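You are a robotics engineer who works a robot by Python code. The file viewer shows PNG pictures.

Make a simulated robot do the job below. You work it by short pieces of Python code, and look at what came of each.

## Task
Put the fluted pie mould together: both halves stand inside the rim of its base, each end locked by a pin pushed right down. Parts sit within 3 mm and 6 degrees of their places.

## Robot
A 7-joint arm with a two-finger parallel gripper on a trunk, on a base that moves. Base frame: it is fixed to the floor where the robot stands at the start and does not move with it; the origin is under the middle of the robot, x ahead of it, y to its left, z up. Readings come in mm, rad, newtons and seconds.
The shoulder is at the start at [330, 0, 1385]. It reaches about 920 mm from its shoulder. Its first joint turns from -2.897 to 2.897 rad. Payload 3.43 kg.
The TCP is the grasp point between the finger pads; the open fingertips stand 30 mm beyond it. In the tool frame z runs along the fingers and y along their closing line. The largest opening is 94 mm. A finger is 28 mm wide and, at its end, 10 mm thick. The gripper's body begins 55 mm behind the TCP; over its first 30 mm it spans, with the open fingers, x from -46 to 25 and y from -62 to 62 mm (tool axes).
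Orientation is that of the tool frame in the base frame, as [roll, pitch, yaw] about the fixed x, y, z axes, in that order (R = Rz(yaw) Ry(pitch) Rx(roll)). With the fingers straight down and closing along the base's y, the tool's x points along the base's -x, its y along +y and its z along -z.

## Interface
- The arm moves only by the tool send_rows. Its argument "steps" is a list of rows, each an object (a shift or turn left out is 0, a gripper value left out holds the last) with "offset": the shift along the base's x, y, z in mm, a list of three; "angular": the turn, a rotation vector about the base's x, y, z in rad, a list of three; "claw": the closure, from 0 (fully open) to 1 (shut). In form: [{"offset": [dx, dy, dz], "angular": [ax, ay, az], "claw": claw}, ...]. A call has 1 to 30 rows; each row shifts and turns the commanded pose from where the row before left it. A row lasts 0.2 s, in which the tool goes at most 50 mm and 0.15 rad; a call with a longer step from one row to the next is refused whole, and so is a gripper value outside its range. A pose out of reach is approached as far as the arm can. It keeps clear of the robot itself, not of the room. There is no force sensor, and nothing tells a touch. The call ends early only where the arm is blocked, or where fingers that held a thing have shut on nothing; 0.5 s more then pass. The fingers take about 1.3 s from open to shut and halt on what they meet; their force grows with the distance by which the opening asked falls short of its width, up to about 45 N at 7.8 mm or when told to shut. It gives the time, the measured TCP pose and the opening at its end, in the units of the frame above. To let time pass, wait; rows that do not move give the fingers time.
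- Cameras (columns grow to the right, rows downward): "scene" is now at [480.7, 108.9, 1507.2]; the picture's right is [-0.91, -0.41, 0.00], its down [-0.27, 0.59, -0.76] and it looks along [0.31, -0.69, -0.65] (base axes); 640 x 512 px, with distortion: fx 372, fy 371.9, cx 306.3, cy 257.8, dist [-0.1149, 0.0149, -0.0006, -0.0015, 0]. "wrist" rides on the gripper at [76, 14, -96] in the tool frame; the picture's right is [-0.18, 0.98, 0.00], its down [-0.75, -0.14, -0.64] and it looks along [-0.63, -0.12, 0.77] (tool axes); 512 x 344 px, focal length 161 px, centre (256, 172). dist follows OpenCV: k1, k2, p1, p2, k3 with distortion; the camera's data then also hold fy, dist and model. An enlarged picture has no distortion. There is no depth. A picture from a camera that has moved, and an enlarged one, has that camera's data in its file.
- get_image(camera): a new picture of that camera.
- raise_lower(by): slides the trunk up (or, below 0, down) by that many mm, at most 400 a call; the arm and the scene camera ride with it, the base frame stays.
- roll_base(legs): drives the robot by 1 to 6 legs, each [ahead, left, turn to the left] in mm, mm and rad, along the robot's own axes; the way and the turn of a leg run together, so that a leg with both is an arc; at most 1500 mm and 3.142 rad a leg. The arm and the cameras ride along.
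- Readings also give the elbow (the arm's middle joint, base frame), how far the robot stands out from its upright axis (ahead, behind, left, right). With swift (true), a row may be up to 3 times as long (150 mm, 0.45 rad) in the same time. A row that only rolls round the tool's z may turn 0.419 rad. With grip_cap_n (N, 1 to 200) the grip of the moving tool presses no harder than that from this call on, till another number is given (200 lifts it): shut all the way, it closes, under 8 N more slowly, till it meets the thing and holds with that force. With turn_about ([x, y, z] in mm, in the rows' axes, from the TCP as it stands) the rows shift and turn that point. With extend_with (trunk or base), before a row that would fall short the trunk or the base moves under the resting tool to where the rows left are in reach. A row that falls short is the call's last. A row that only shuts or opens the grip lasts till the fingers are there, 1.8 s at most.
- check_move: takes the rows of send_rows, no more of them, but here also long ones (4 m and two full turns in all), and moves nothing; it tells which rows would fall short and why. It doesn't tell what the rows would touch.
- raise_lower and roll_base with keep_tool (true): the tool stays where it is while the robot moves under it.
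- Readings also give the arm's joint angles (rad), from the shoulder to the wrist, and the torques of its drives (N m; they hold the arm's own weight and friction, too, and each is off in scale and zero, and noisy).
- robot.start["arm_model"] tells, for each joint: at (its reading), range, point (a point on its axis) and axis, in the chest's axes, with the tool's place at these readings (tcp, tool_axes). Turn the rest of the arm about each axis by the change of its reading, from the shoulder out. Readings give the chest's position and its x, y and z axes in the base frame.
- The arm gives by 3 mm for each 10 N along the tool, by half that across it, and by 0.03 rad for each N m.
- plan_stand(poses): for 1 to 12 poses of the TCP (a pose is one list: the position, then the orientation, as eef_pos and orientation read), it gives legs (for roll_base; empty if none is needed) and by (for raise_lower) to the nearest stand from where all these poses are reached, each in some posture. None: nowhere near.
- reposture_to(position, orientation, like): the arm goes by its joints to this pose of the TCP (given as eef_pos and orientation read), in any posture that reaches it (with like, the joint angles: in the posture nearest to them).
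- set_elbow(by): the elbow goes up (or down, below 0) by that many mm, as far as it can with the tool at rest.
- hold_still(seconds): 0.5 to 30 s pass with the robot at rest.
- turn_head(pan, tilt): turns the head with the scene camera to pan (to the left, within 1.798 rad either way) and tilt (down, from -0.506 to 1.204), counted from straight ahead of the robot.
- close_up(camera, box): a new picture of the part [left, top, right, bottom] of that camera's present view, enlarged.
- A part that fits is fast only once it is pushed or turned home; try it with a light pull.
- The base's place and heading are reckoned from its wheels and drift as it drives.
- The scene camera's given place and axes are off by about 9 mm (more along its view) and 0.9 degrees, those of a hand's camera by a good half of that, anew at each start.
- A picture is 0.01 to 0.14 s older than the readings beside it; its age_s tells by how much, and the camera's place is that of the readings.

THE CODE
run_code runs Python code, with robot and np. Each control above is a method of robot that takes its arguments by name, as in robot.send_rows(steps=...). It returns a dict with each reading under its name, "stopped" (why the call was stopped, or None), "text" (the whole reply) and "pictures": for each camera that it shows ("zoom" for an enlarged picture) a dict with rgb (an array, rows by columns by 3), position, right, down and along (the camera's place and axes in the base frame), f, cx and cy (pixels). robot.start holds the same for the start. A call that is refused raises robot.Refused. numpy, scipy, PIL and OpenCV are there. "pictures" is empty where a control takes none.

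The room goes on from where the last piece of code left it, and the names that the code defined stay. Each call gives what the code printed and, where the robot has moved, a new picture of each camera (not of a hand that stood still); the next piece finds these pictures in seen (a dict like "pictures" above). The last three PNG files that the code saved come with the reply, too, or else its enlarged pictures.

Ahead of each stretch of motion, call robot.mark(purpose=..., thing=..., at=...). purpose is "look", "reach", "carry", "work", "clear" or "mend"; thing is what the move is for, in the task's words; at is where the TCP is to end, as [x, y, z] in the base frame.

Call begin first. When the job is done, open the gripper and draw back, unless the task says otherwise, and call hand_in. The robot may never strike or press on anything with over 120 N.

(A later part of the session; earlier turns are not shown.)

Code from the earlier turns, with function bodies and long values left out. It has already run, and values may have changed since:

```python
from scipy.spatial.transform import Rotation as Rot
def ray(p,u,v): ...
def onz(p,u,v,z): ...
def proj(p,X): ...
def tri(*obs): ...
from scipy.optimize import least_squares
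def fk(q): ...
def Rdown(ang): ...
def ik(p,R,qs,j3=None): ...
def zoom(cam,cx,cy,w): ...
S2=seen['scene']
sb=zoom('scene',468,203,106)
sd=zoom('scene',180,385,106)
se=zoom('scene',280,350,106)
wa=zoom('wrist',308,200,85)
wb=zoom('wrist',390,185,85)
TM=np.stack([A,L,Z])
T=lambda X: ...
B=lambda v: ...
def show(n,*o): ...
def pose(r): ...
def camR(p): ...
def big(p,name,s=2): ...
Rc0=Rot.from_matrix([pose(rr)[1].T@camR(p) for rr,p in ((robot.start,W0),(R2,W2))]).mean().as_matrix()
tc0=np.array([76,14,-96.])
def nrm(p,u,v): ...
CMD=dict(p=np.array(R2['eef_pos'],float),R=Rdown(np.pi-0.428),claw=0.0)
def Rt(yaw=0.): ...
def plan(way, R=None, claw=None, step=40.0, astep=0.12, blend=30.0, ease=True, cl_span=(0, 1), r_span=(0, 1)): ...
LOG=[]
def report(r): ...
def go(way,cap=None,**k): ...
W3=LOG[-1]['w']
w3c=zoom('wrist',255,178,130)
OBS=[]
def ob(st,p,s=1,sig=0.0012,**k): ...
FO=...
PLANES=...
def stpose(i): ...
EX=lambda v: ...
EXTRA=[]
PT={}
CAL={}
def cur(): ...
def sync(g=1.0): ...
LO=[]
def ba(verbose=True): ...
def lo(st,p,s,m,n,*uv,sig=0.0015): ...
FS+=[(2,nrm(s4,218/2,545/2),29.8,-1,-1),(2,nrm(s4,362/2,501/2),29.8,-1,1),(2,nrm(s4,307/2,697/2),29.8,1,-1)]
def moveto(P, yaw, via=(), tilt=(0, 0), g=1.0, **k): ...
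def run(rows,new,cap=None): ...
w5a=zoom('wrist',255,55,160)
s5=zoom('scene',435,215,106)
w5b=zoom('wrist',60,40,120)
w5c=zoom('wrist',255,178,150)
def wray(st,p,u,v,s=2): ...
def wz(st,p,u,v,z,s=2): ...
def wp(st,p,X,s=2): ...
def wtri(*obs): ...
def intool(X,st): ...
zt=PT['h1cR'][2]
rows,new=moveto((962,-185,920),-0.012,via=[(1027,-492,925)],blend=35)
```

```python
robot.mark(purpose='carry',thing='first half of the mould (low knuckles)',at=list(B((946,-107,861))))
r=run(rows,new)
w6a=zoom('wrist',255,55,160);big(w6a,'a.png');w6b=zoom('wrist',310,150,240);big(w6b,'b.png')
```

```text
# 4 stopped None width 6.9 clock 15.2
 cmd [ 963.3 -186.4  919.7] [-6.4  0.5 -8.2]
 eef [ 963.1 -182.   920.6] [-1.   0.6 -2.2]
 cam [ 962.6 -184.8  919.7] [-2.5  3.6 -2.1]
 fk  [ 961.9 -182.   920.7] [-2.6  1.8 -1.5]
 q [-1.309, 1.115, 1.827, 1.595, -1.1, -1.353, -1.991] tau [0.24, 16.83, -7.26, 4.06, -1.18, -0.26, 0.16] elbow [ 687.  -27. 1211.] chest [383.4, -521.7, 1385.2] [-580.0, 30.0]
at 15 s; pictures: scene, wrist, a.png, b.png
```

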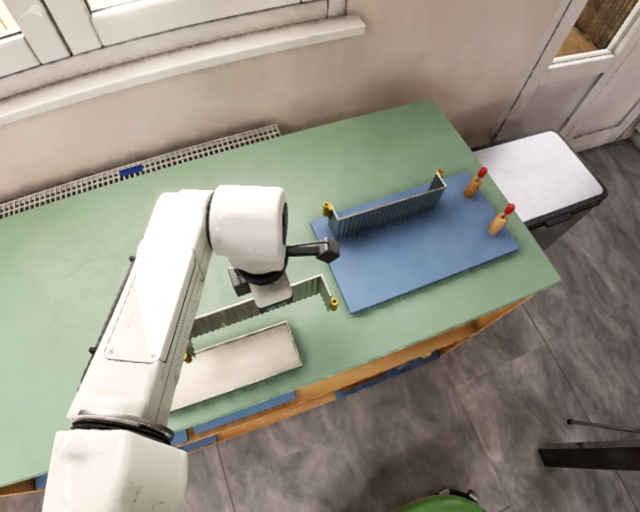

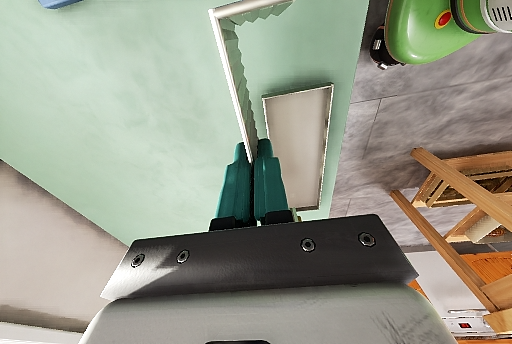

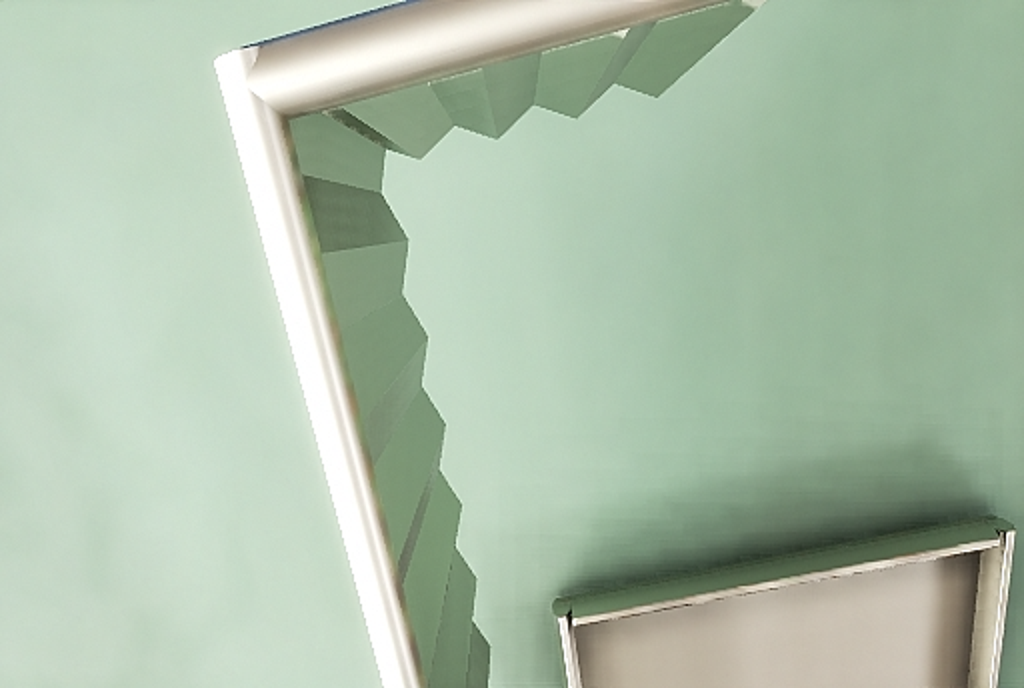

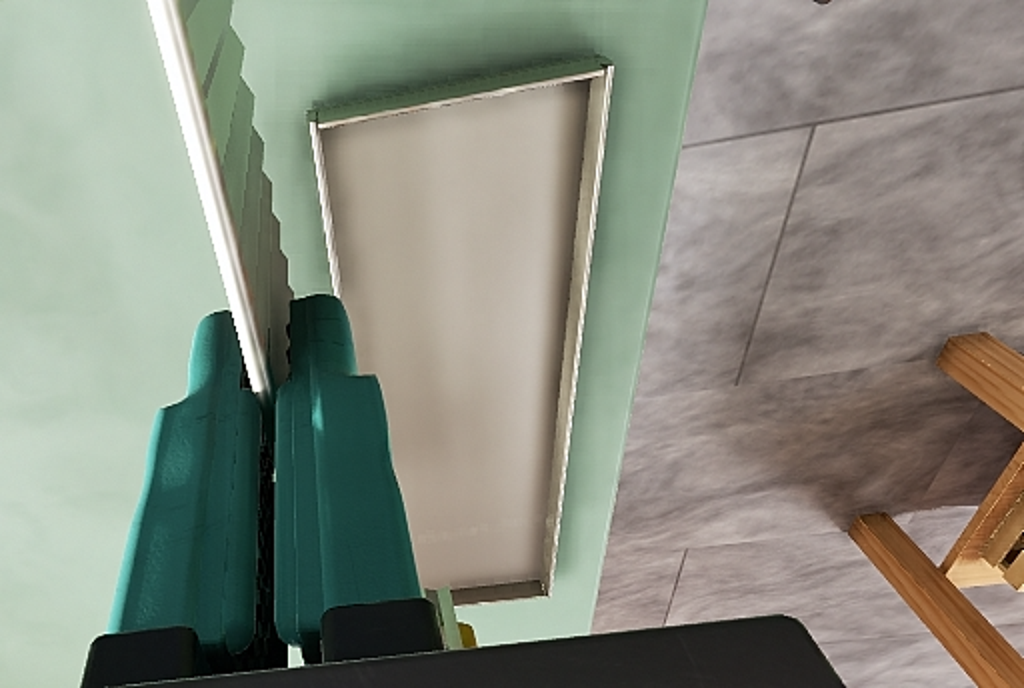

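```python
w6c=zoom('wrist',298,100,86);big(w6c,'a.png');w6d=zoom('wrist',305,198,86);big(w6d,'b.png');s6=zoom('scene',262,325,170);big(s6,'c.png')
```

```text
at 15 s; pictures: a.png, b.png, c.png
```

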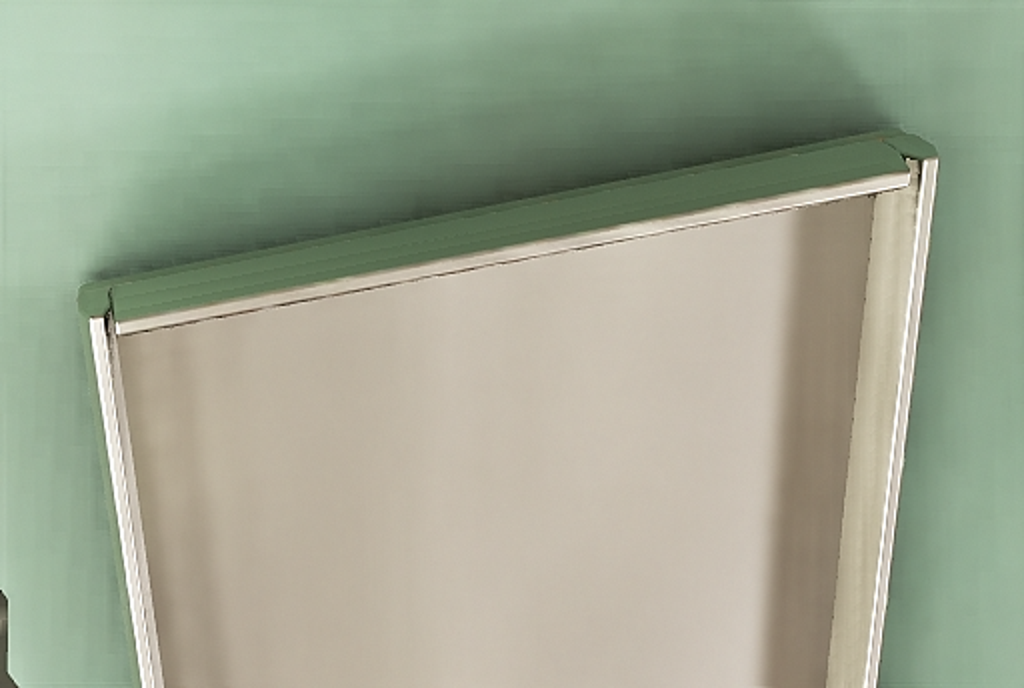

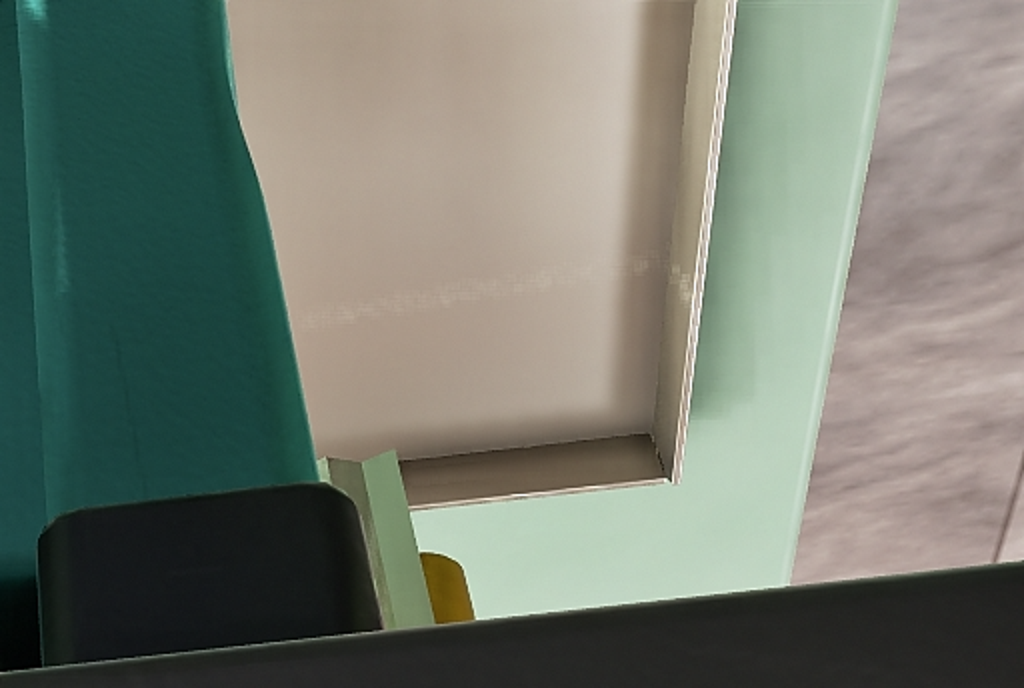

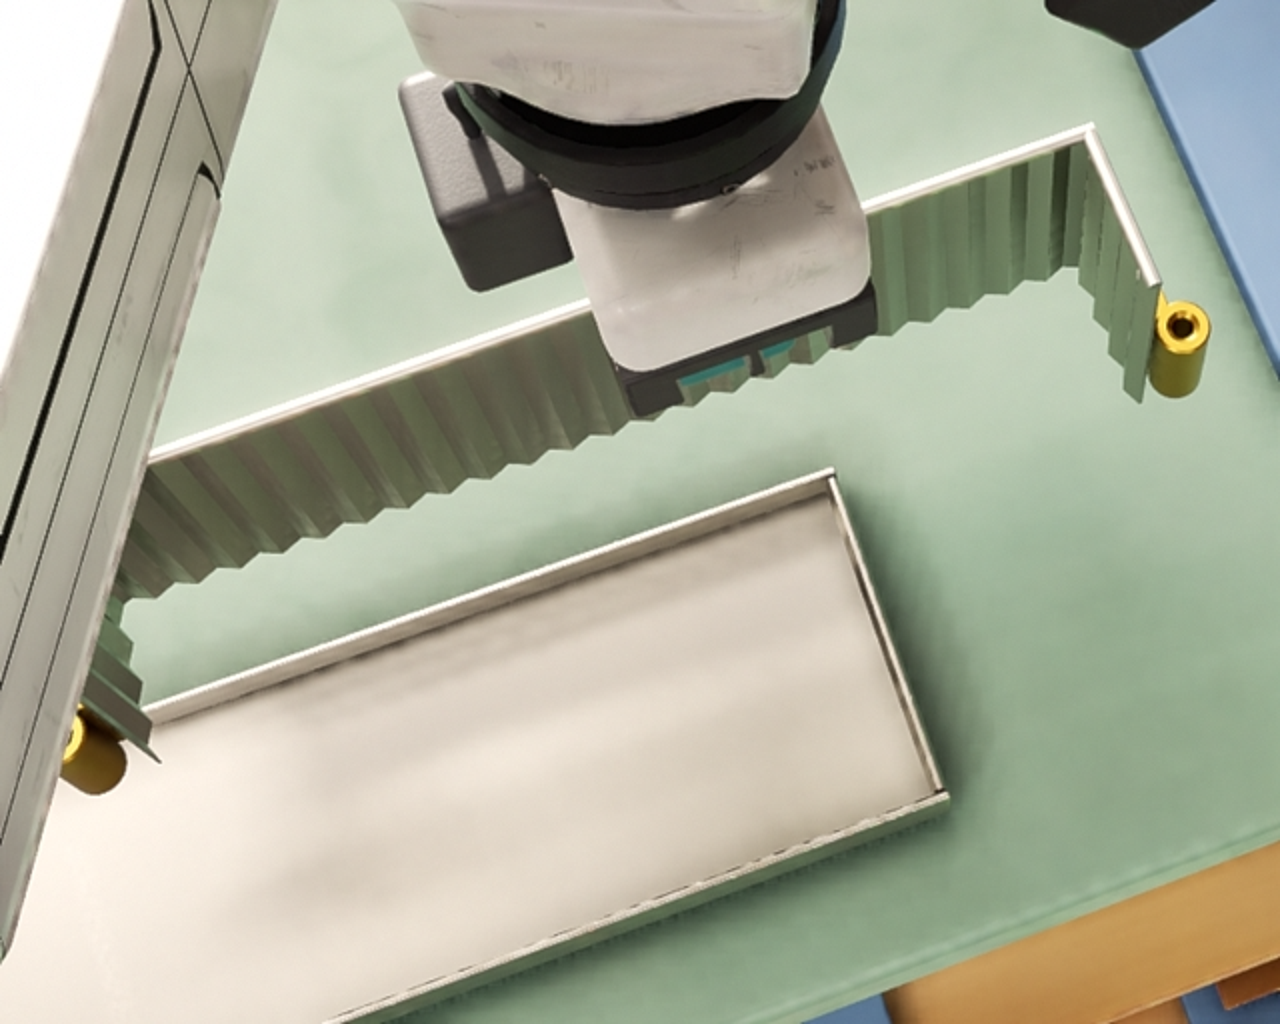

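```python
TS=[]  # (name, station it was held at, station now, scene ray): held points seen by the scene camera
def ba(verbose=True):
    names=sorted({o[0] for o in OBS});sts=sorted({o[1] for o in OBS if o[1]!='s'}|{o[0] for o in FS}|{o[2] for o in LO if o[2]!='s'}|{o[2] for o in TS}|{o[1] for o in TS}|{len(LOG)-1});SP={i:stpose(i) for i in sts}
    Sp=T(S2['position']);SR=TM@camR(S2)
    def cams(x):
        tc=tc0+x[:3];Rc=EX(x[3:6])@Rc0
        C={'s':(Sp+x[6:9],EX(x[9:12])@SR)};TP={}
        d=x[15:n0].reshape(-1,6);E=EX(d[:,3:])
        for k,i in enumerate(sts):
            P=SP[i][0]+d[k,:3];R=E[k]@SP[i][1];C[i]=(P+R@tc,R@Rc);TP[i]=(P,R)
        return C,tc,Rc,TP
    n0=15+6*len(sts);x0=np.zeros(n0+3*len(names));x0[:15]=CAL['x']
    C=cams(x0)[0]
    for j,n in enumerate(names):
        M=np.diag([0,0,1e-3]);b=np.array([0,0,0.85])
        for m,s,d,_ in OBS:
            if m==n: w=C[s][1]@d;w/=np.linalg.norm(w);N=np.eye(3)-np.outer(w,w);M=M+N;b=b+N@C[s][0]
        x0[n0+3*j:n0+3*j+3]=np.linalg.solve(M,b)
    def f(x):
        C,tc,Rc,TP=cams(x);X=dict(zip(names,x[n0:].reshape(-1,3)));res=[]
        for m,s,d,sg in OBS:
            c=C[s][1].T@(X[m]-C[s][0]);res+=list((c[:2]/c[2]-d[:2])/sg)
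        for m,n,s,d,sg in LO:
            nn=C[s][1].T@np.cross(X[m]-C[s][0],X[n]-C[s][0]);res.append(nn@d/np.linalg.norm(nn[:2])/sg)
        for i,d,w,sy,sx in FS:
            c=C['s'][1].T@(TP[i][0]+TP[i][1]@np.array([sx*x[12],sy*(w/2+x[13]),x[14]])-C['s'][0]);res+=list((c[:2]/c[2]-d[:2])/0.0012)
        for m,i,j,d in TS:
            c=C['s'][1].T@(TP[j][0]+TP[j][1]@TP[i][1].T@(X[m]-TP[i][0])-C['s'][0]);res+=list((c[:2]/c[2]-d[:2])/0.0008)
        for d,w,sy,sx in FO:
            c=Rc.T@(np.array([sx*x[12],sy*(w/2+x[13]),x[14]])-tc);res+=list((c[:2]/c[2]-d[:2])/(0.003 if sx>0 else 0.008))
        res+=[(x[12]-13.5)/1.5,(x[13]-1)/2,(x[14]-27.2)/0.2]
        for g in PLANES:
            zz=np.array([X[n][2] for n in g if n in X]);res+=list((zz-zz.mean())/0.2)
        for e in EXTRA: res+=list(np.atleast_1d(e(X)))
        res+=list(x[:3]/3.5)+list(x[3:6]/0.006)+list(x[6:9]/7)+list(x[9:12]/0.011)
        d=x[15:n0].reshape(-1,6);res+=list((d[:,:3]/0.5).ravel())+list((d[:,3:]/0.001).ravel())
        return np.array(res)
    s=least_squares(f,x0,method='lm',x_scale='jac');x=s.x;sd_=np.sqrt(np.diag(np.linalg.inv(s.jac.T@s.jac)))
    C,tc,Rc,TP=cams(x);CAL.update(C=C,tc=tc,Rc=Rc,TP=TP,x=x[:15]);PT.update(zip(names,x[n0:].reshape(-1,3)))
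    print('cost',round(s.cost,1),'wrist',x[:3],x[3:6]*1e3,'+-',sd_[:3],sd_[3:6]*1e3,'\nscene',x[6:9],x[9:12]*1e3,'finger',x[12:15])
    for k,o in enumerate(OBS):
        if np.linalg.norm(s.fun[2*k:2*k+2])>2.2: print('  res',o[0],o[1],s.fun[2*k:2*k+2])
    k=2*len(OBS);print('lines',s.fun[k:k+len(LO)].round(1),'fs/ts',s.fun[k+len(LO):k+len(LO)+2*len(FS)+2*len(TS)].round(1))
    for j,n in enumerate(names):
        if verbose is True or (verbose and n[0] in verbose): print(n,PT[n].round(1),sd_[n0+3*j:n0+3*j+3].round(1))
    for k,i in list(enumerate(sts))[-3:]: print('st',i,x[15+6*k:18+6*k].round(2),(x[18+6*k:21+6*k]*1e3).round(1),TP[i][0].round(1),(Rot.from_matrix(TP[i][1]@(TM@Rt()).T).as_rotvec()*1e3).round(1))
ob(4,w6c,2,bFR=(95,318),bNR=(932,160));ob(4,w6d,2,bNL=(677,484))
lo(4,w6b,2,'bFR','bFL',(335,290),sig=0.002)
TS+=[('g1cR',3,4,nrm(s6,1089/2,131/2)),('g1eR',3,4,nrm(s6,1154/2,286/2)),('gk1R',3,4,nrm(s6,1183/2,324/2))]
ba('bg')
zb=PT['bFR'][2]
print('floor FR',wtri((4,w6c,122,336),('s',s6,828,489)),'floor NL',wtri((4,w6d,651,435),('s',sd,259,404,1)))
print('near floor edge z=783',wz(4,w6c,874,196,783),wz(4,w6c,829,686,783),'far floor edge',wz(4,w6c,122,338,783),wz(4,w6c,163,686,783))
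print('scene floor corners',wz('s',sd,217,146,783,1),wz('s',se,357,96,783,1))
print('end rim top',wz(4,w6c,118,329,zb),wz(4,w6c,908,179,zb),wz(4,w6d,420,509,zb),wz(4,w6d,668,482,zb))
bc=np.mean([PT[n] for n in ('bFL','bFR','bNL','bNR')],0);dl=PT['bFL']+PT['bNL']-PT['bFR']-PT['bNR'];byaw=-np.arctan2(dl[0],dl[1]);print(bc,byaw)
print(intool(PT['g1cR'],3))
P,R=CAL['TP'][4]
def toolz(p,u,v,z,s=2):
    d=CAL['Rc']@nrm(p,u/s,v/s);return CAL['tc']+d*(z-CAL['tc'][2])/d[2]
print('left end before/after',toolz(w5c,786,543,76),toolz(w6d,394,450,76))
print('left end tri',intool(wtri((4,w6d,394,450),('s',s6,160,763))[0],4),'right',intool(wtri((4,w6a,658,97),('s',s6,1124,388))[0],4))
print('flute peaks',[toolz(w6a,u,v,76).round(1) for u,v in ((408,240),(427,337),(445,425),(461,505),(404,293),(423,386),(420,158),(497,138),(577,118),(658,97))])
```

```text
cost 22.6 wrist [1.481 0.738 5.212] [-3.884 -2.574  3.93 ] +- [0.363 0.278 0.596] [1.542 1.456 1.462] 
scene [  2.97    2.678 -10.654] [ 0.039  2.31  10.951] finger [13.561  0.636 27.174]
lines [-0.6  1.1  1.1 -1.1  0.6] fs/ts [-0.4  0.6  0.  -0.2 -0.1  0.  -0.8  0.1 -0.2 -0.5  0.4  0.8]
bFL [952.8  49.5 794.1] [0.9 1.5 1.1]
bFR [ 949.4 -200.3  794. ] [0.5 0.6 1. ]
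bNL [867.   50.8 794.1] [0.8 1.4 1. ]
bNR [ 863.1 -198.9  794. ] [0.5 0.6 1. ]
g1cR [1027.6 -578.9  872.1] [0.4 0.4 0.8]
g1eR [ 989.3 -578.3  872.1] [0.6 0.6 0.8]
gk1R [ 989.2 -587.6  838.6] [0.6 0.6 0.9]
st 2 [ 0.12 -0.11 -0.21] [0.2 0.1 0.2] [1032.2 -488.9  919.9] [ 5.3  3.4 -1.1]
st 3 [ 0.5  -0.21  0.47] [-0.2 -0.   0.2] [1028.7 -491.6  870.7] [  2.3  -3.2 -11.1]
st 4 [-0.11  0.17  0.01] [ 0.  -0.  -0.3] [ 962.4 -182.8  920.2] [-2.   2.  -2.3]
floor FR (array([ 946.476, -197.409,  790.56 ]), [0.57, 0.57]) floor NL (array([868.989,  47.795, 785.061]), [0.03, 0.03])
near floor edge z=783 [ 864.615 -193.403  783.   ] [ 864.976 -135.826  783.   ] far floor edge [ 946.9   -194.633  783.   ] [ 948.277 -152.182  783.   ]
scene floor corners [950.32   46.266 783.   ] [ 947.679 -196.92   783.   ]
end rim top [ 947.219 -198.785  794.044] [ 865.353 -197.598  794.044] [913.57   49.549 794.044] [868.364  50.261 794.044]
[908.087 -74.702 794.065] -0.014551700233416261
[87.26   0.132 -1.57 ]
left end before/after [-147.339   38.16    76.   ] [-146.726   38.037   76.   ]
left end tri [-149.505   38.428   78.132] right [86.076 33.674 77.034]
flute peaks [array([78.8,  1.4, 76. ]), array([68.8,  1.4, 76. ]), array([58.8,  1.4, 76. ]), array([48.9,  1.4, 76. ]), array([73.8, -0.4, 76. ]), array([63.7, -0.5, 76. ]), array([85.9,  4.8, 76. ]), array([85.9, 14.2, 76. ]), array([85.8, 23.9, 76. ]), array([85.8, 33.5, 76. ])]
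at 15 s; pictures: none, as the robot has not moved
```

```python
def bpt(da,dl_,z): return np.array([bc[0]+da*np.cos(byaw)-dl_*np.sin(byaw),bc[1]+da*np.sin(byaw)+dl_*np.cos(byaw),z])
tg=bpt(38.2,-31.6,880);print(tg)
rows,new=moveto(tg,byaw,via=[tg+[0,0,25]],blend=25,step=30,g=0.7)
r=run(rows,new)
w7a=zoom('wrist',280,55,160);big(w7a,'a.png');w7b=zoom('wrist',310,198,86);big(w7b,'b.png');s7=zoom('scene',255,325,120);big(s7,'c.png')
```

```text
[ 945.823 -106.855  880.   ]
# 5 stopped None width 6.9 clock 16.8
 cmd [ 946.4 -109.4  879.7] [ -3.1  -1.  -18.7]
 eef [ 941.9 -108.9  879.4] [  2.   -0.6 -14.2]
 cam [ 943.3 -109.8  877.4] [  1.6  -0.6 -13.9]
 fk  [ 943.4 -107.4  879.5] [  1.2  -3.  -11.6]
 q [-1.421, 1.096, 1.876, 1.452, -1.107, -1.243, -1.766] tau [0.04, 16.35, -6.46, 3.27, -0.98, -0.1, 0.26] elbow [ 650.  -15. 1208.] chest [383.4, -521.7, 1385.1] [-580.0, 30.0]
at 17 s; pictures: scene, wrist, a.png, b.png, c.png
```

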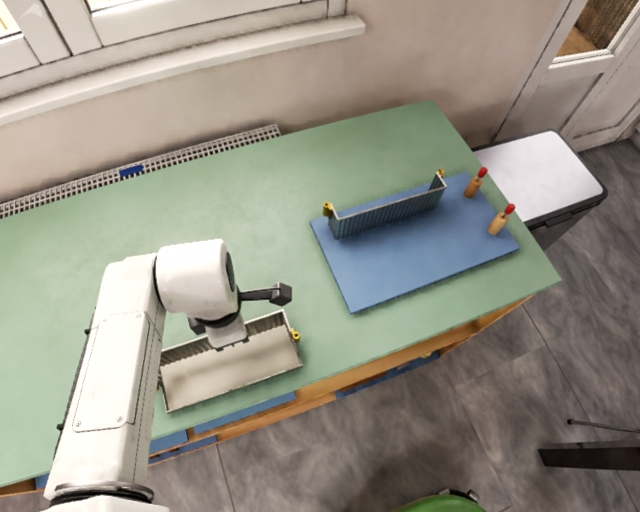

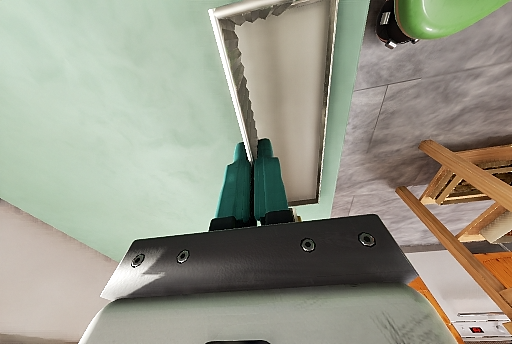

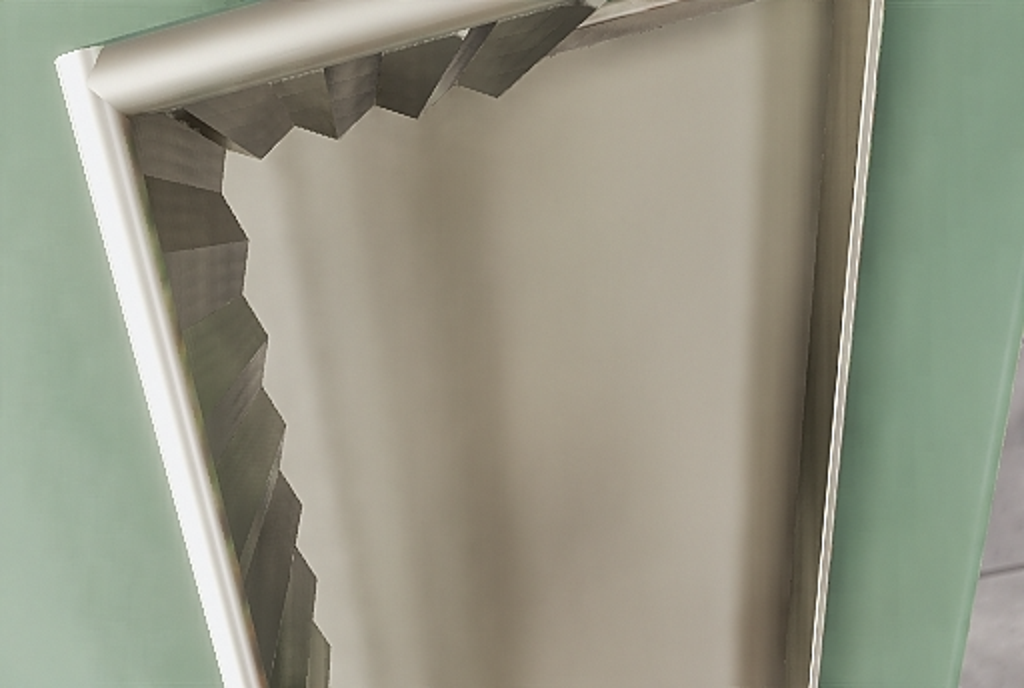

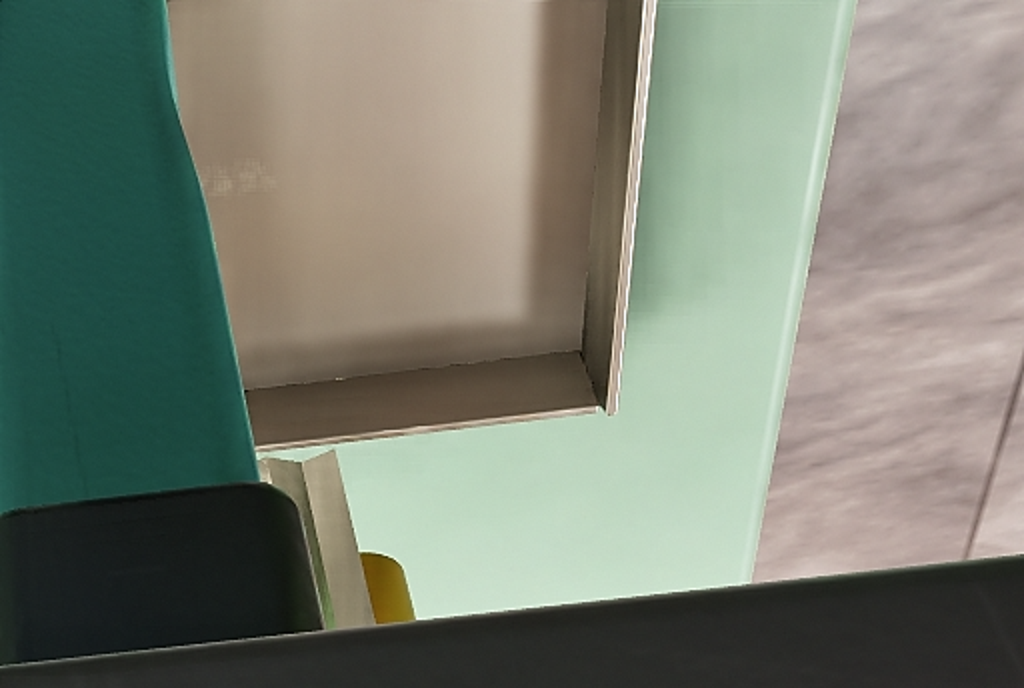

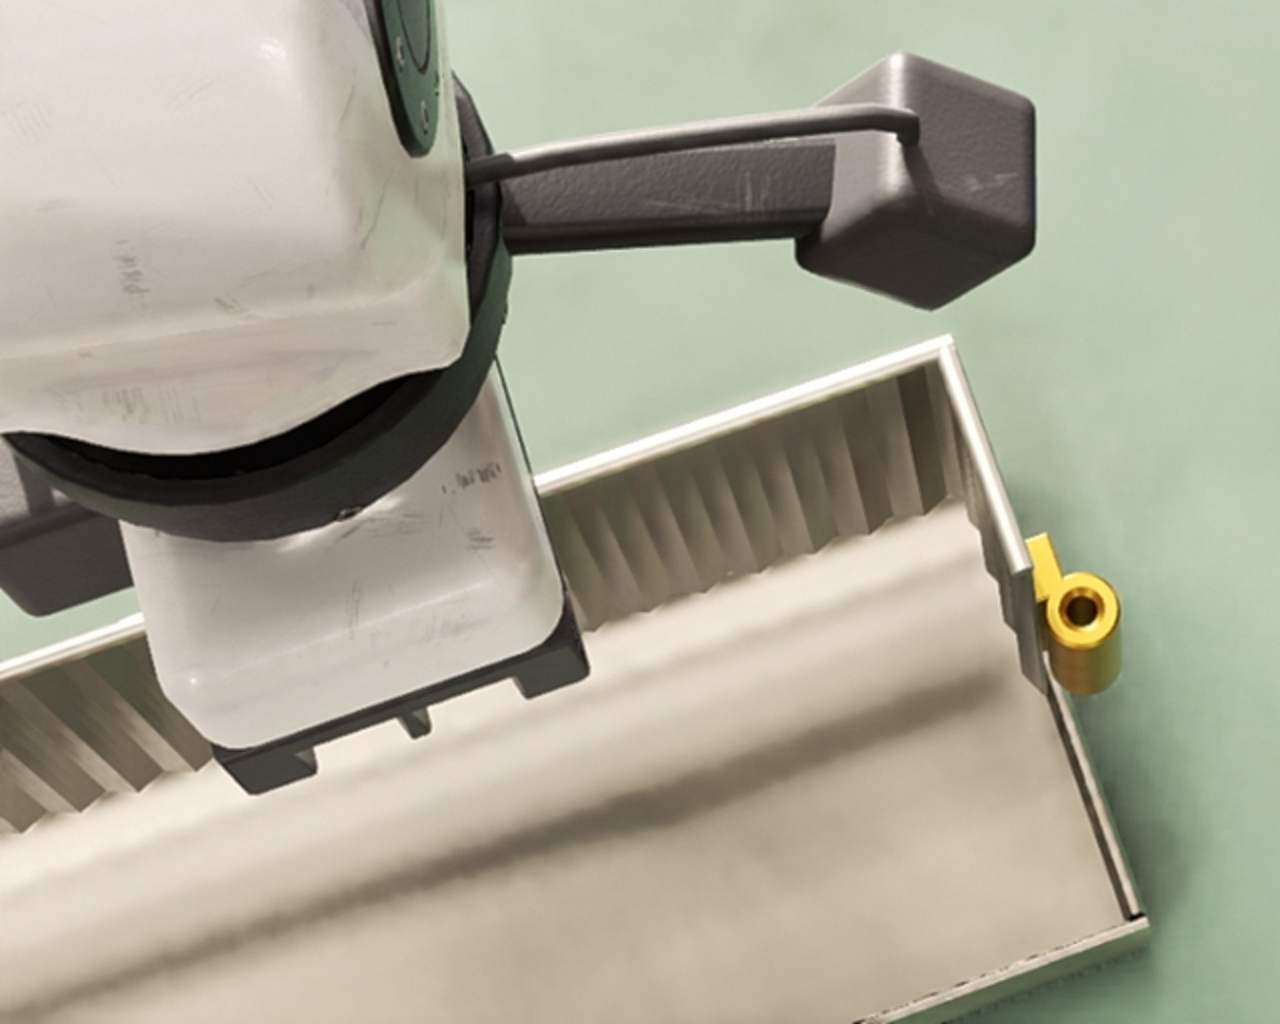

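```python
ob(5,w7b,2,bNL=(612,415));lo(5,w7a,2,'bNR','bNL',(877,2),(817,686))
TS+=[('g1cR',3,5,nrm(s7,945/2,347/2)),('g1eR',3,5,nrm(s7,1023/2,570/2)),('gk1R',3,5,nrm(s7,1083/2,608/2))]
ob(4,w6d,2,fNL=(651,435));ob(5,w7b,2,fNL=(581,352));ob('s',sd,1,fNL=(259,404))
ba('bgf')
bc=np.mean([PT[n] for n in ('bFL','bFR','bNL','bNR')],0);dl=PT['bFL']+PT['bNL']-PT['bFR']-PT['bNR'];byaw=-np.arctan2(dl[0],dl[1]);print(bc,byaw)
def inb(X):
    d=np.array(X)-bc;return np.array([d[0]*np.cos(byaw)+d[1]*np.sin(byaw),-d[0]*np.sin(byaw)+d[1]*np.cos(byaw),X[2]])
P,R=CAL['TP'][5];g=intool(PT['g1cR'],3)
for x in (g[0],g[0]-237.8): print('bottom corner',inb(P+R@[x,0.2,76.5]))
print('floor edge right',inb(wz(5,w7a,560,53,784.5)),inb(wz(5,w7a,750,2,784.5)),'left',inb(PT['fNL']),'near',inb(wz(5,w7a,833,2,784.5)),inb(wz(5,w7a,789,686,784.5)))
```

```text
cost 25.6 wrist [1.424 0.714 5.246] [-3.742 -2.495  3.472] +- [0.352 0.269 0.59 ] [1.511 1.421 1.294] 
scene [  2.684   2.344 -10.801] [ 0.043  2.357 11.892] finger [13.534  0.625 27.174]
lines [-0.6  1.2  1.1 -1.   0.7  0.9 -1.7] fs/ts [-0.4  0.5  0.  -0.2 -0.1 -0.  -0.9  0.2 -0.2 -0.6  0.2  0.7 -0.1 -0.1 -0.1  0.1  0.3  0.1]
bFL [952.3  49.3 794.1] [0.7 1.3 1. ]
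bFR [ 949.1 -200.4  794.1] [0.4 0.5 1. ]
bNL [866.4  50.6 794.1] [0.6 1.2 1. ]
bNR [ 862.9 -199.1  794.1] [0.4 0.5 1. ]
fNL [868.5  47.6 784.8] [0.6 1.3 1.2]
g1cR [1027.6 -578.8  872.1] [0.4 0.4 0.7]
g1eR [ 989.3 -578.4  872.1] [0.5 0.5 0.7]
gk1R [ 989.2 -587.5  838.7] [0.5 0.5 0.8]
st 3 [ 0.47 -0.2   0.46] [-0.2 -0.   0.2] [1028.7 -491.6  870.7] [  2.3  -3.2 -11.1]
st 4 [-0.4   0.04 -0.03] [-0.   0.1 -0.1] [ 962.1 -182.9  920.2] [-2.1  2.1 -2. ]
st 5 [0.32 0.14 0.07] [ 0.1 -0.1 -0.3] [ 943.2 -108.6  878.8] [  1.6  -1.5 -13.5]
[907.673 -74.894 794.088] -0.01342187509879482
bottom corner [  35.883 -120.26   802.148]
bottom corner [ 35.902 117.539 802.54 ]
floor edge right [  -7.409 -122.217  784.5  ] [ -30.938 -122.284  784.5  ] left [-40.856 121.96  784.765] near [ -41.093 -120.342  784.5  ] [-42.175 -34.926 784.5  ]
at 17 s; pictures: none, as the robot has not moved
```

```python
def rel(ds,rot=(0,0,0),claw=None,cap=None):
    rows=[dict(offset=[float(x) for x in B(d)]) for d in ds];rows[0]['angular']=[float(x) for x in B(rot)]
    new=dict(p=CMD['p']+B(np.sum(ds,0)),R=EX(B(rot))@CMD['R'],claw=CMD['claw'])
    if claw is not None: rows.append(dict(claw=claw));new['claw']=claw
    return run(rows,new,cap)
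r=rel([(2.2,1.2,-2.5),(0.2,0.1,-3.5),(0,0,-5),(0,0,-4.5),(0,0,-2.6)],rot=(-0.001,0,0))
w8a=zoom('wrist',280,55,160);big(w8a,'a.png');w8b=zoom('wrist',310,198,86);big(w8b,'b.png');s8=zoom('scene',280,350,106);big(s8,'c.png')
```

```text
# 6 stopped None width 6.9 clock 18.0
 cmd [ 948.8 -108.1  861.6] [ -4.1  -1.1 -18.7]
 eef [ 947.3 -106.9  862.7] [  2.   -0.6 -14.2]
 cam [ 946.3 -107.2  861.8] [  1.3  -0.  -12.9]
 fk  [ 946.4 -106.8  863.1] [  0.9  -2.7 -14.1]
 q [-1.405, 1.068, 1.876, 1.4, -1.094, -1.22, -1.74] tau [0.67, 15.98, -5.75, 3.2, -0.58, -0.31, 0.02] elbow [ 652.  -20. 1197.] chest [383.2, -521.6, 1385.2] [-580.0, 30.0]
at 18 s; pictures: scene, wrist, a.png, b.png, c.png
```

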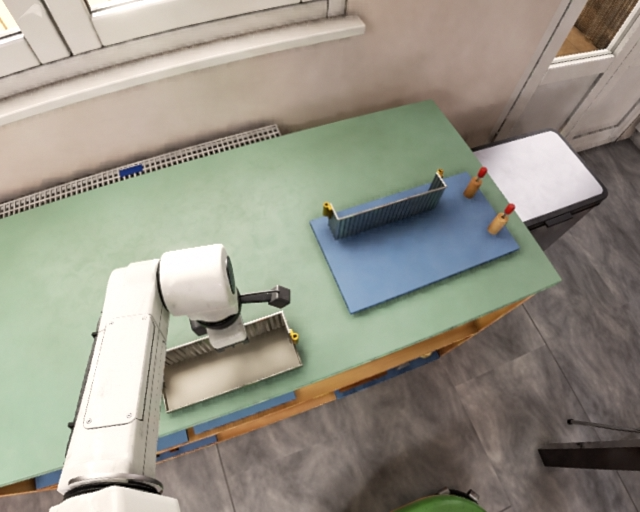

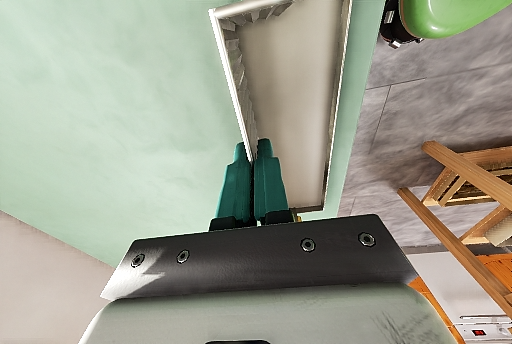

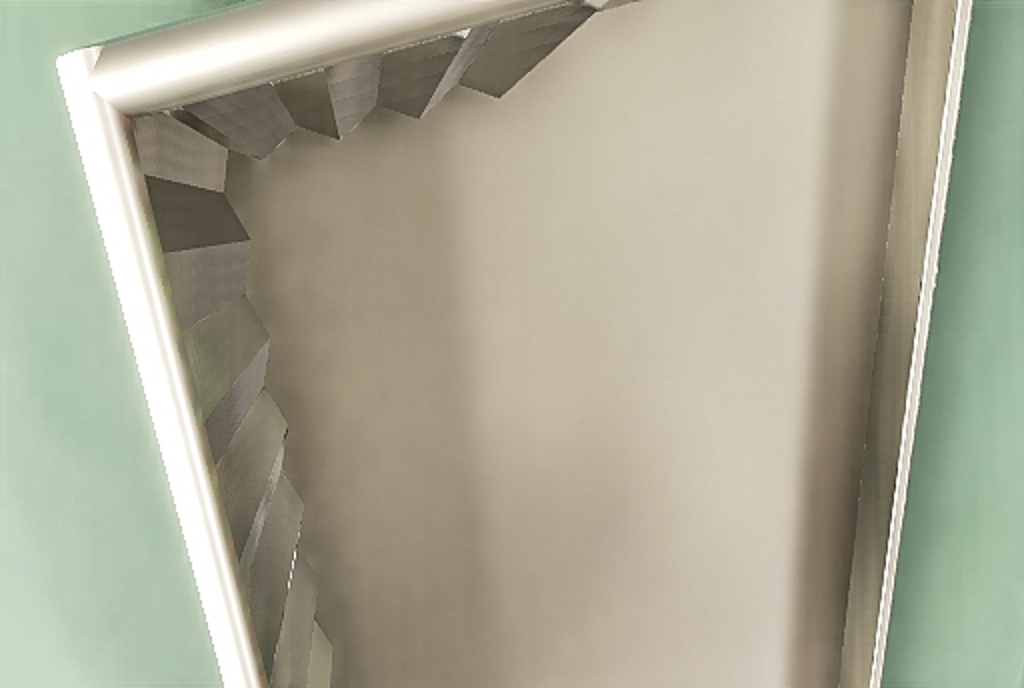

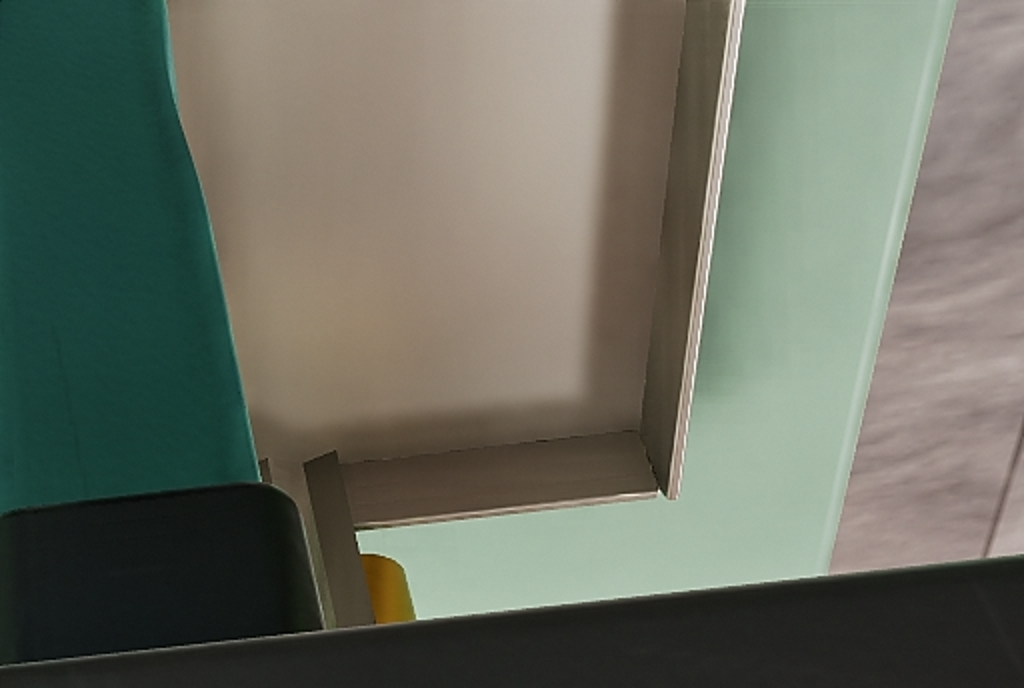

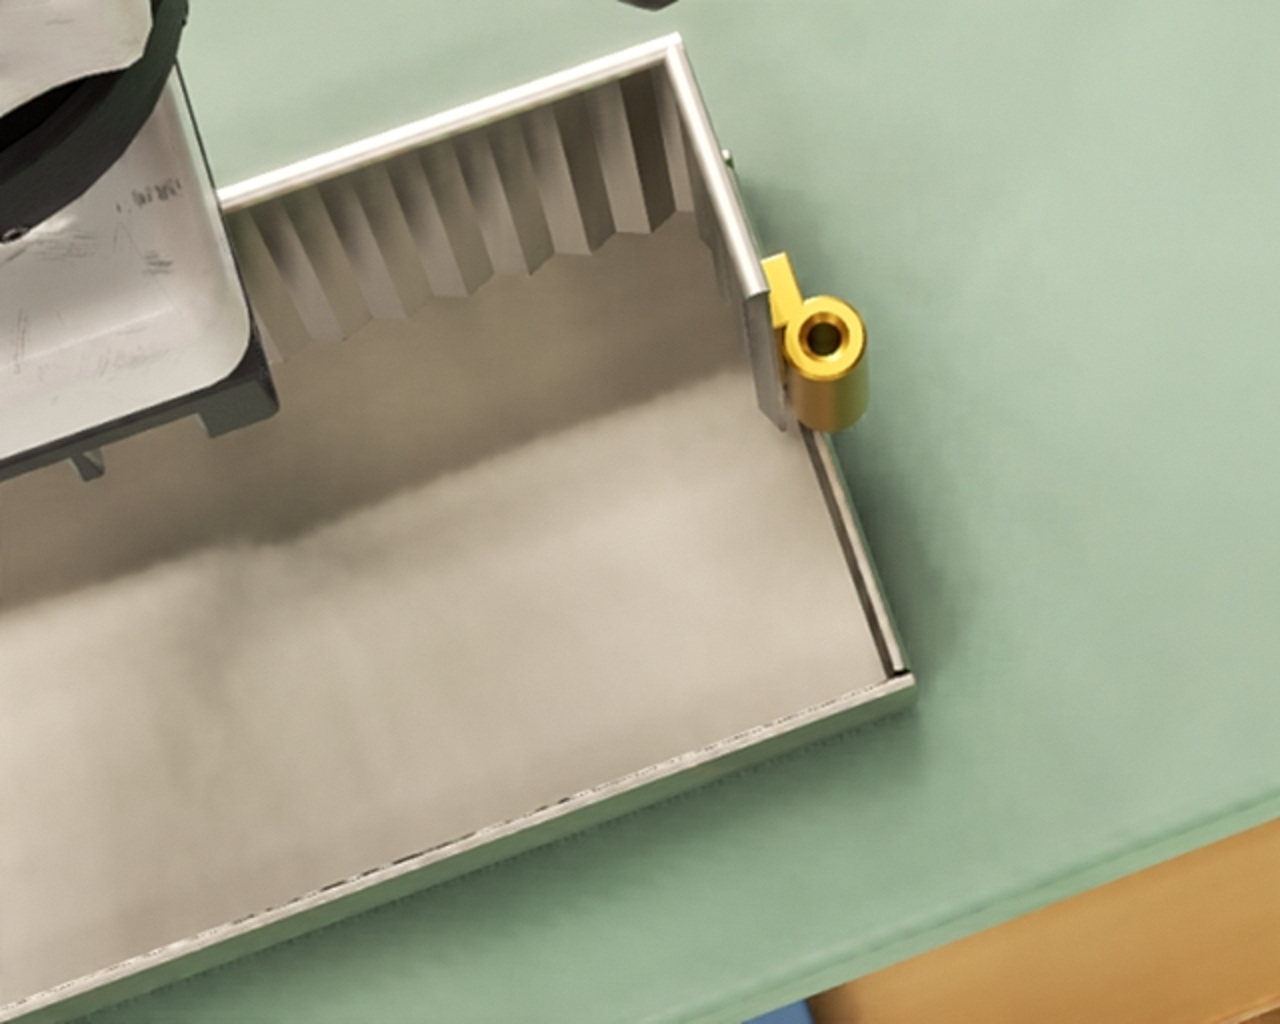

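```python
ob(6,w8b,2,bNL=(674,499),fNL=(639,431));lo(6,w8a,2,'bNR','bNL',(965,2),(877,686))
TS+=[('g1cR',3,6,nrm(s8,675/2,45/2)),('g1eR',3,6,nrm(s8,757/2,295/2)),('gk1R',3,6,nrm(s8,825/2,337/2))]
ba('h')
P,R=CAL['TP'][6];g=intool(PT['g1cR'],3)
for x in (g[0],g[0]-237.8): print('bottom corner',inb(P+R@[x,0.2,76.5]))
d2=PT['h2cL']-PT['h2cR'];d2/=np.linalg.norm(d2);y2=-np.arctan2(d2[0],d2[1]);G2=PT['h2cR']+83*d2;print(G2,y2)
robot.mark(purpose='clear',thing='first half of the mould (low knuckles)',at=list(B(P+[0,0,65])))
rows,new=moveto(P+[0,0,62],byaw,step=35,claw=0.7,cl_span=(-1,0))
r=run([dict(claw=0.7)]+rows,new)
w9a=zoom('wrist',280,55,160);big(w9a,'a.png');s9=zoom('scene',280,350,106);big(s9,'c.png',1)
```

```text
cost 26.6 wrist [1.447 0.73  5.21 ] [-3.725 -2.468  3.585] +- [0.347 0.265 0.589] [1.495 1.402 1.225] 
scene [  2.57    2.486 -10.911] [-0.161  2.136 11.792] finger [13.542  0.633 27.174]
lines [-0.6  1.2  1.1 -1.   0.7  0.8 -1.7  0.4 -0.7] fs/ts [-0.4  0.5  0.  -0.2 -0.1 -0.  -0.7  0.1 -0.3 -0.5  0.   0.8  0.  -0.2 -0.2  0.1  0.2  0.2 -0.7  0.4  0.3 -0.1  0.4 -0.2]
h1cL [1031.1 -341.2  872.1] [0.4 0.5 0.7]
h1cR [1030.5 -578.8  872.2] [0.4 0.4 0.7]
h1eL [ 992.7 -341.3  872. ] [0.5 0.5 0.7]
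h1eR [ 992.5 -578.5  872.1] [0.5 0.5 0.7]
h2cL [1076.8 -351.1  872.1] [0.5 0.7 0.7]
h2cR [1073.1 -588.7  872.1] [0.4 0.4 0.7]
h2eL [1116.  -351.9  872.1] [0.8 0.7 0.7]
h2eR [1111.9 -589.4  872.1] [0.5 0.5 0.7]
hol1 [ 980.  -683.7  843.8] [0.7 0.7 1. ]
hol2 [1080.  -683.9  843.8] [0.7 0.5 1. ]
st 4 [-0.37  0.03 -0.06] [-0.1  0.  -0.1] [ 962.1 -182.9  920.2] [-2.1  2.  -2. ]
st 5 [0.37 0.11 0.04] [ 0.  -0.1 -0.2] [ 943.2 -108.6  878.8] [  1.6  -1.5 -13.5]
st 6 [-0.08  0.04  0.07] [ 0.   0.  -0.1] [ 946.6 -106.9  862.5] [  1.4  -1.1 -13.9]
bottom corner [  39.174 -118.665  785.916]
bottom corner [ 39.278 119.135 786.246]
[1074.403 -505.751  872.068] -0.015203402544310338
# 7 stopped None width 28.1 clock 20.1
 cmd [ 948.8 -108.1  923.6] [ -5.4   0.  -18.3]
 eef [ 947.9 -106.4  924.8] [  2.   -2.6 -12.2]
 cam [ 947.7 -105.7  923.8] [  0.7   0.  -13.1]
 fk  [ 946.7 -105.   924.1] [  3.2  -1.9 -13.1]
 q [-1.431, 1.164, 1.84, 1.536, -1.155, -1.309, -1.798] tau [0.53, 15.94, -6.11, 2.7, -0.98, -0.13, 0.25] elbow [ 647.   -4. 1230.] chest [384.1, -521.6, 1384.5] [-580.0, 30.0]
at 20 s; pictures: scene, wrist, a.png, c.png
```

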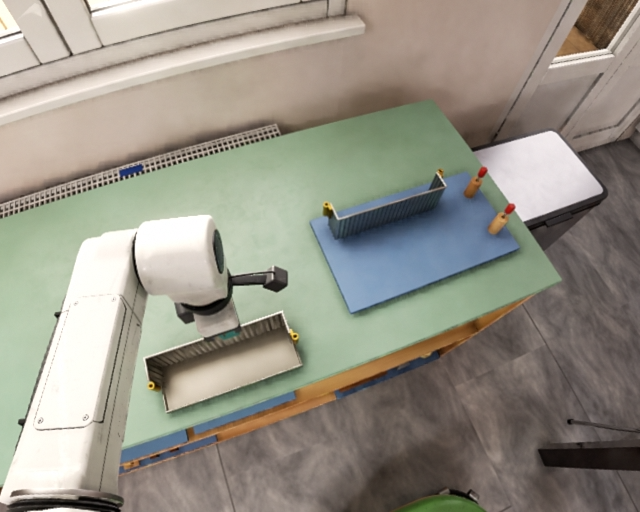

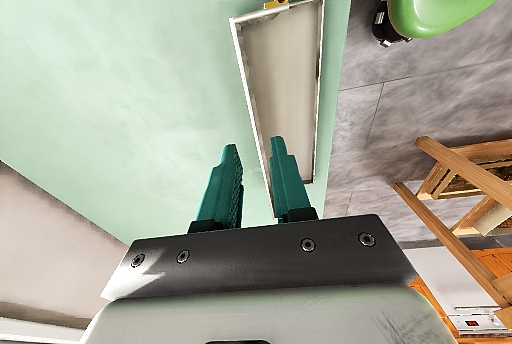

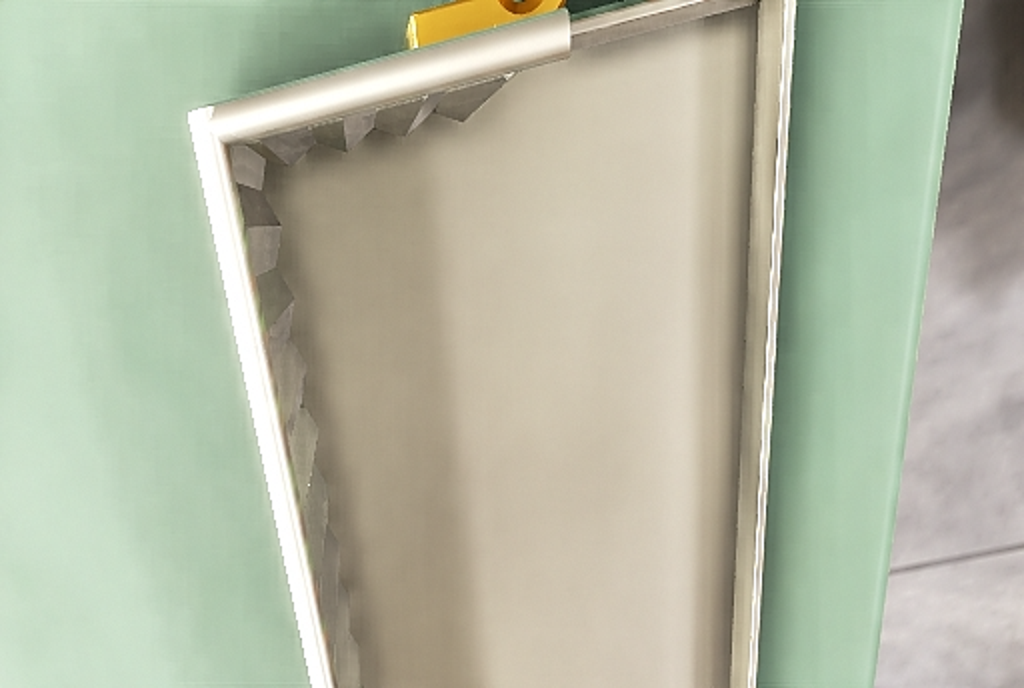

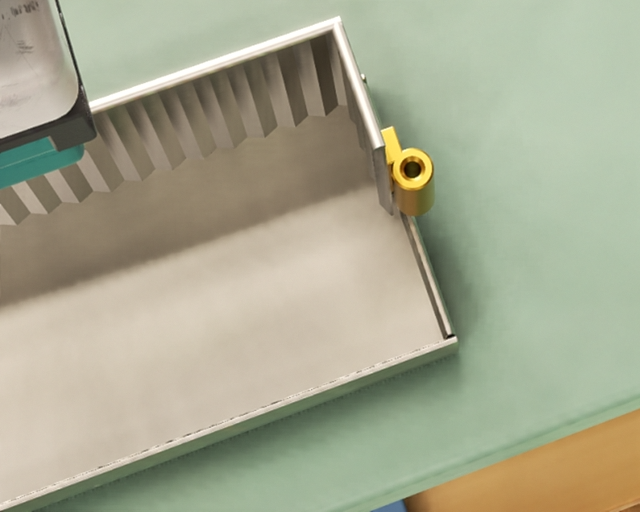

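```python
robot.mark(purpose='reach',thing='second half of the mould (high knuckles)',at=list(B((G2[0],G2[1],866))))
tg=np.array([G2[0]+0.5,G2[1]+0.5,867])
Rg=TM.T@EX([-0.003,0,0])@TM@Rt(y2)
rows,new=plan([tg+[0,0,68],tg],R=Rg,blend=30,step=40)
print(robot.check_move(steps=rows)['text'])
r=run(rows,new)
w10a=zoom('wrist',180,60,180);big(w10a,'a.png');s10a=zoom('scene',280,350,106);big(s10a,'b.png');s10b=zoom('scene',180,385,106);big(s10b,'c.png')
```

```text
every row is in reach
# 8 stopped None width 28.1 clock 23.5
 cmd [1074.9 -505.3  867. ] [ -3.   -0.  -15.2]
 eef [1070.3 -504.5  867.5] [  2.   -0.6 -14.2]
 cam [1070.1 -505.3  867.9] [  2.4  -0.5 -13.3]
 fk  [1070.  -503.8  867.5] [  1.9  -0.6 -14. ]
 q [-0.337, 0.986, 1.538, 1.0, -1.047, -1.293, -2.309] tau [-0.36, 18.51, -4.79, 4.12, -0.88, -0.06, 0.18] elbow [ 865. -269. 1183.] chest [384.1, -521.8, 1384.7] [-580.0, 30.0]
at 23 s; pictures: scene, wrist, a.png, b.png, c.png
```

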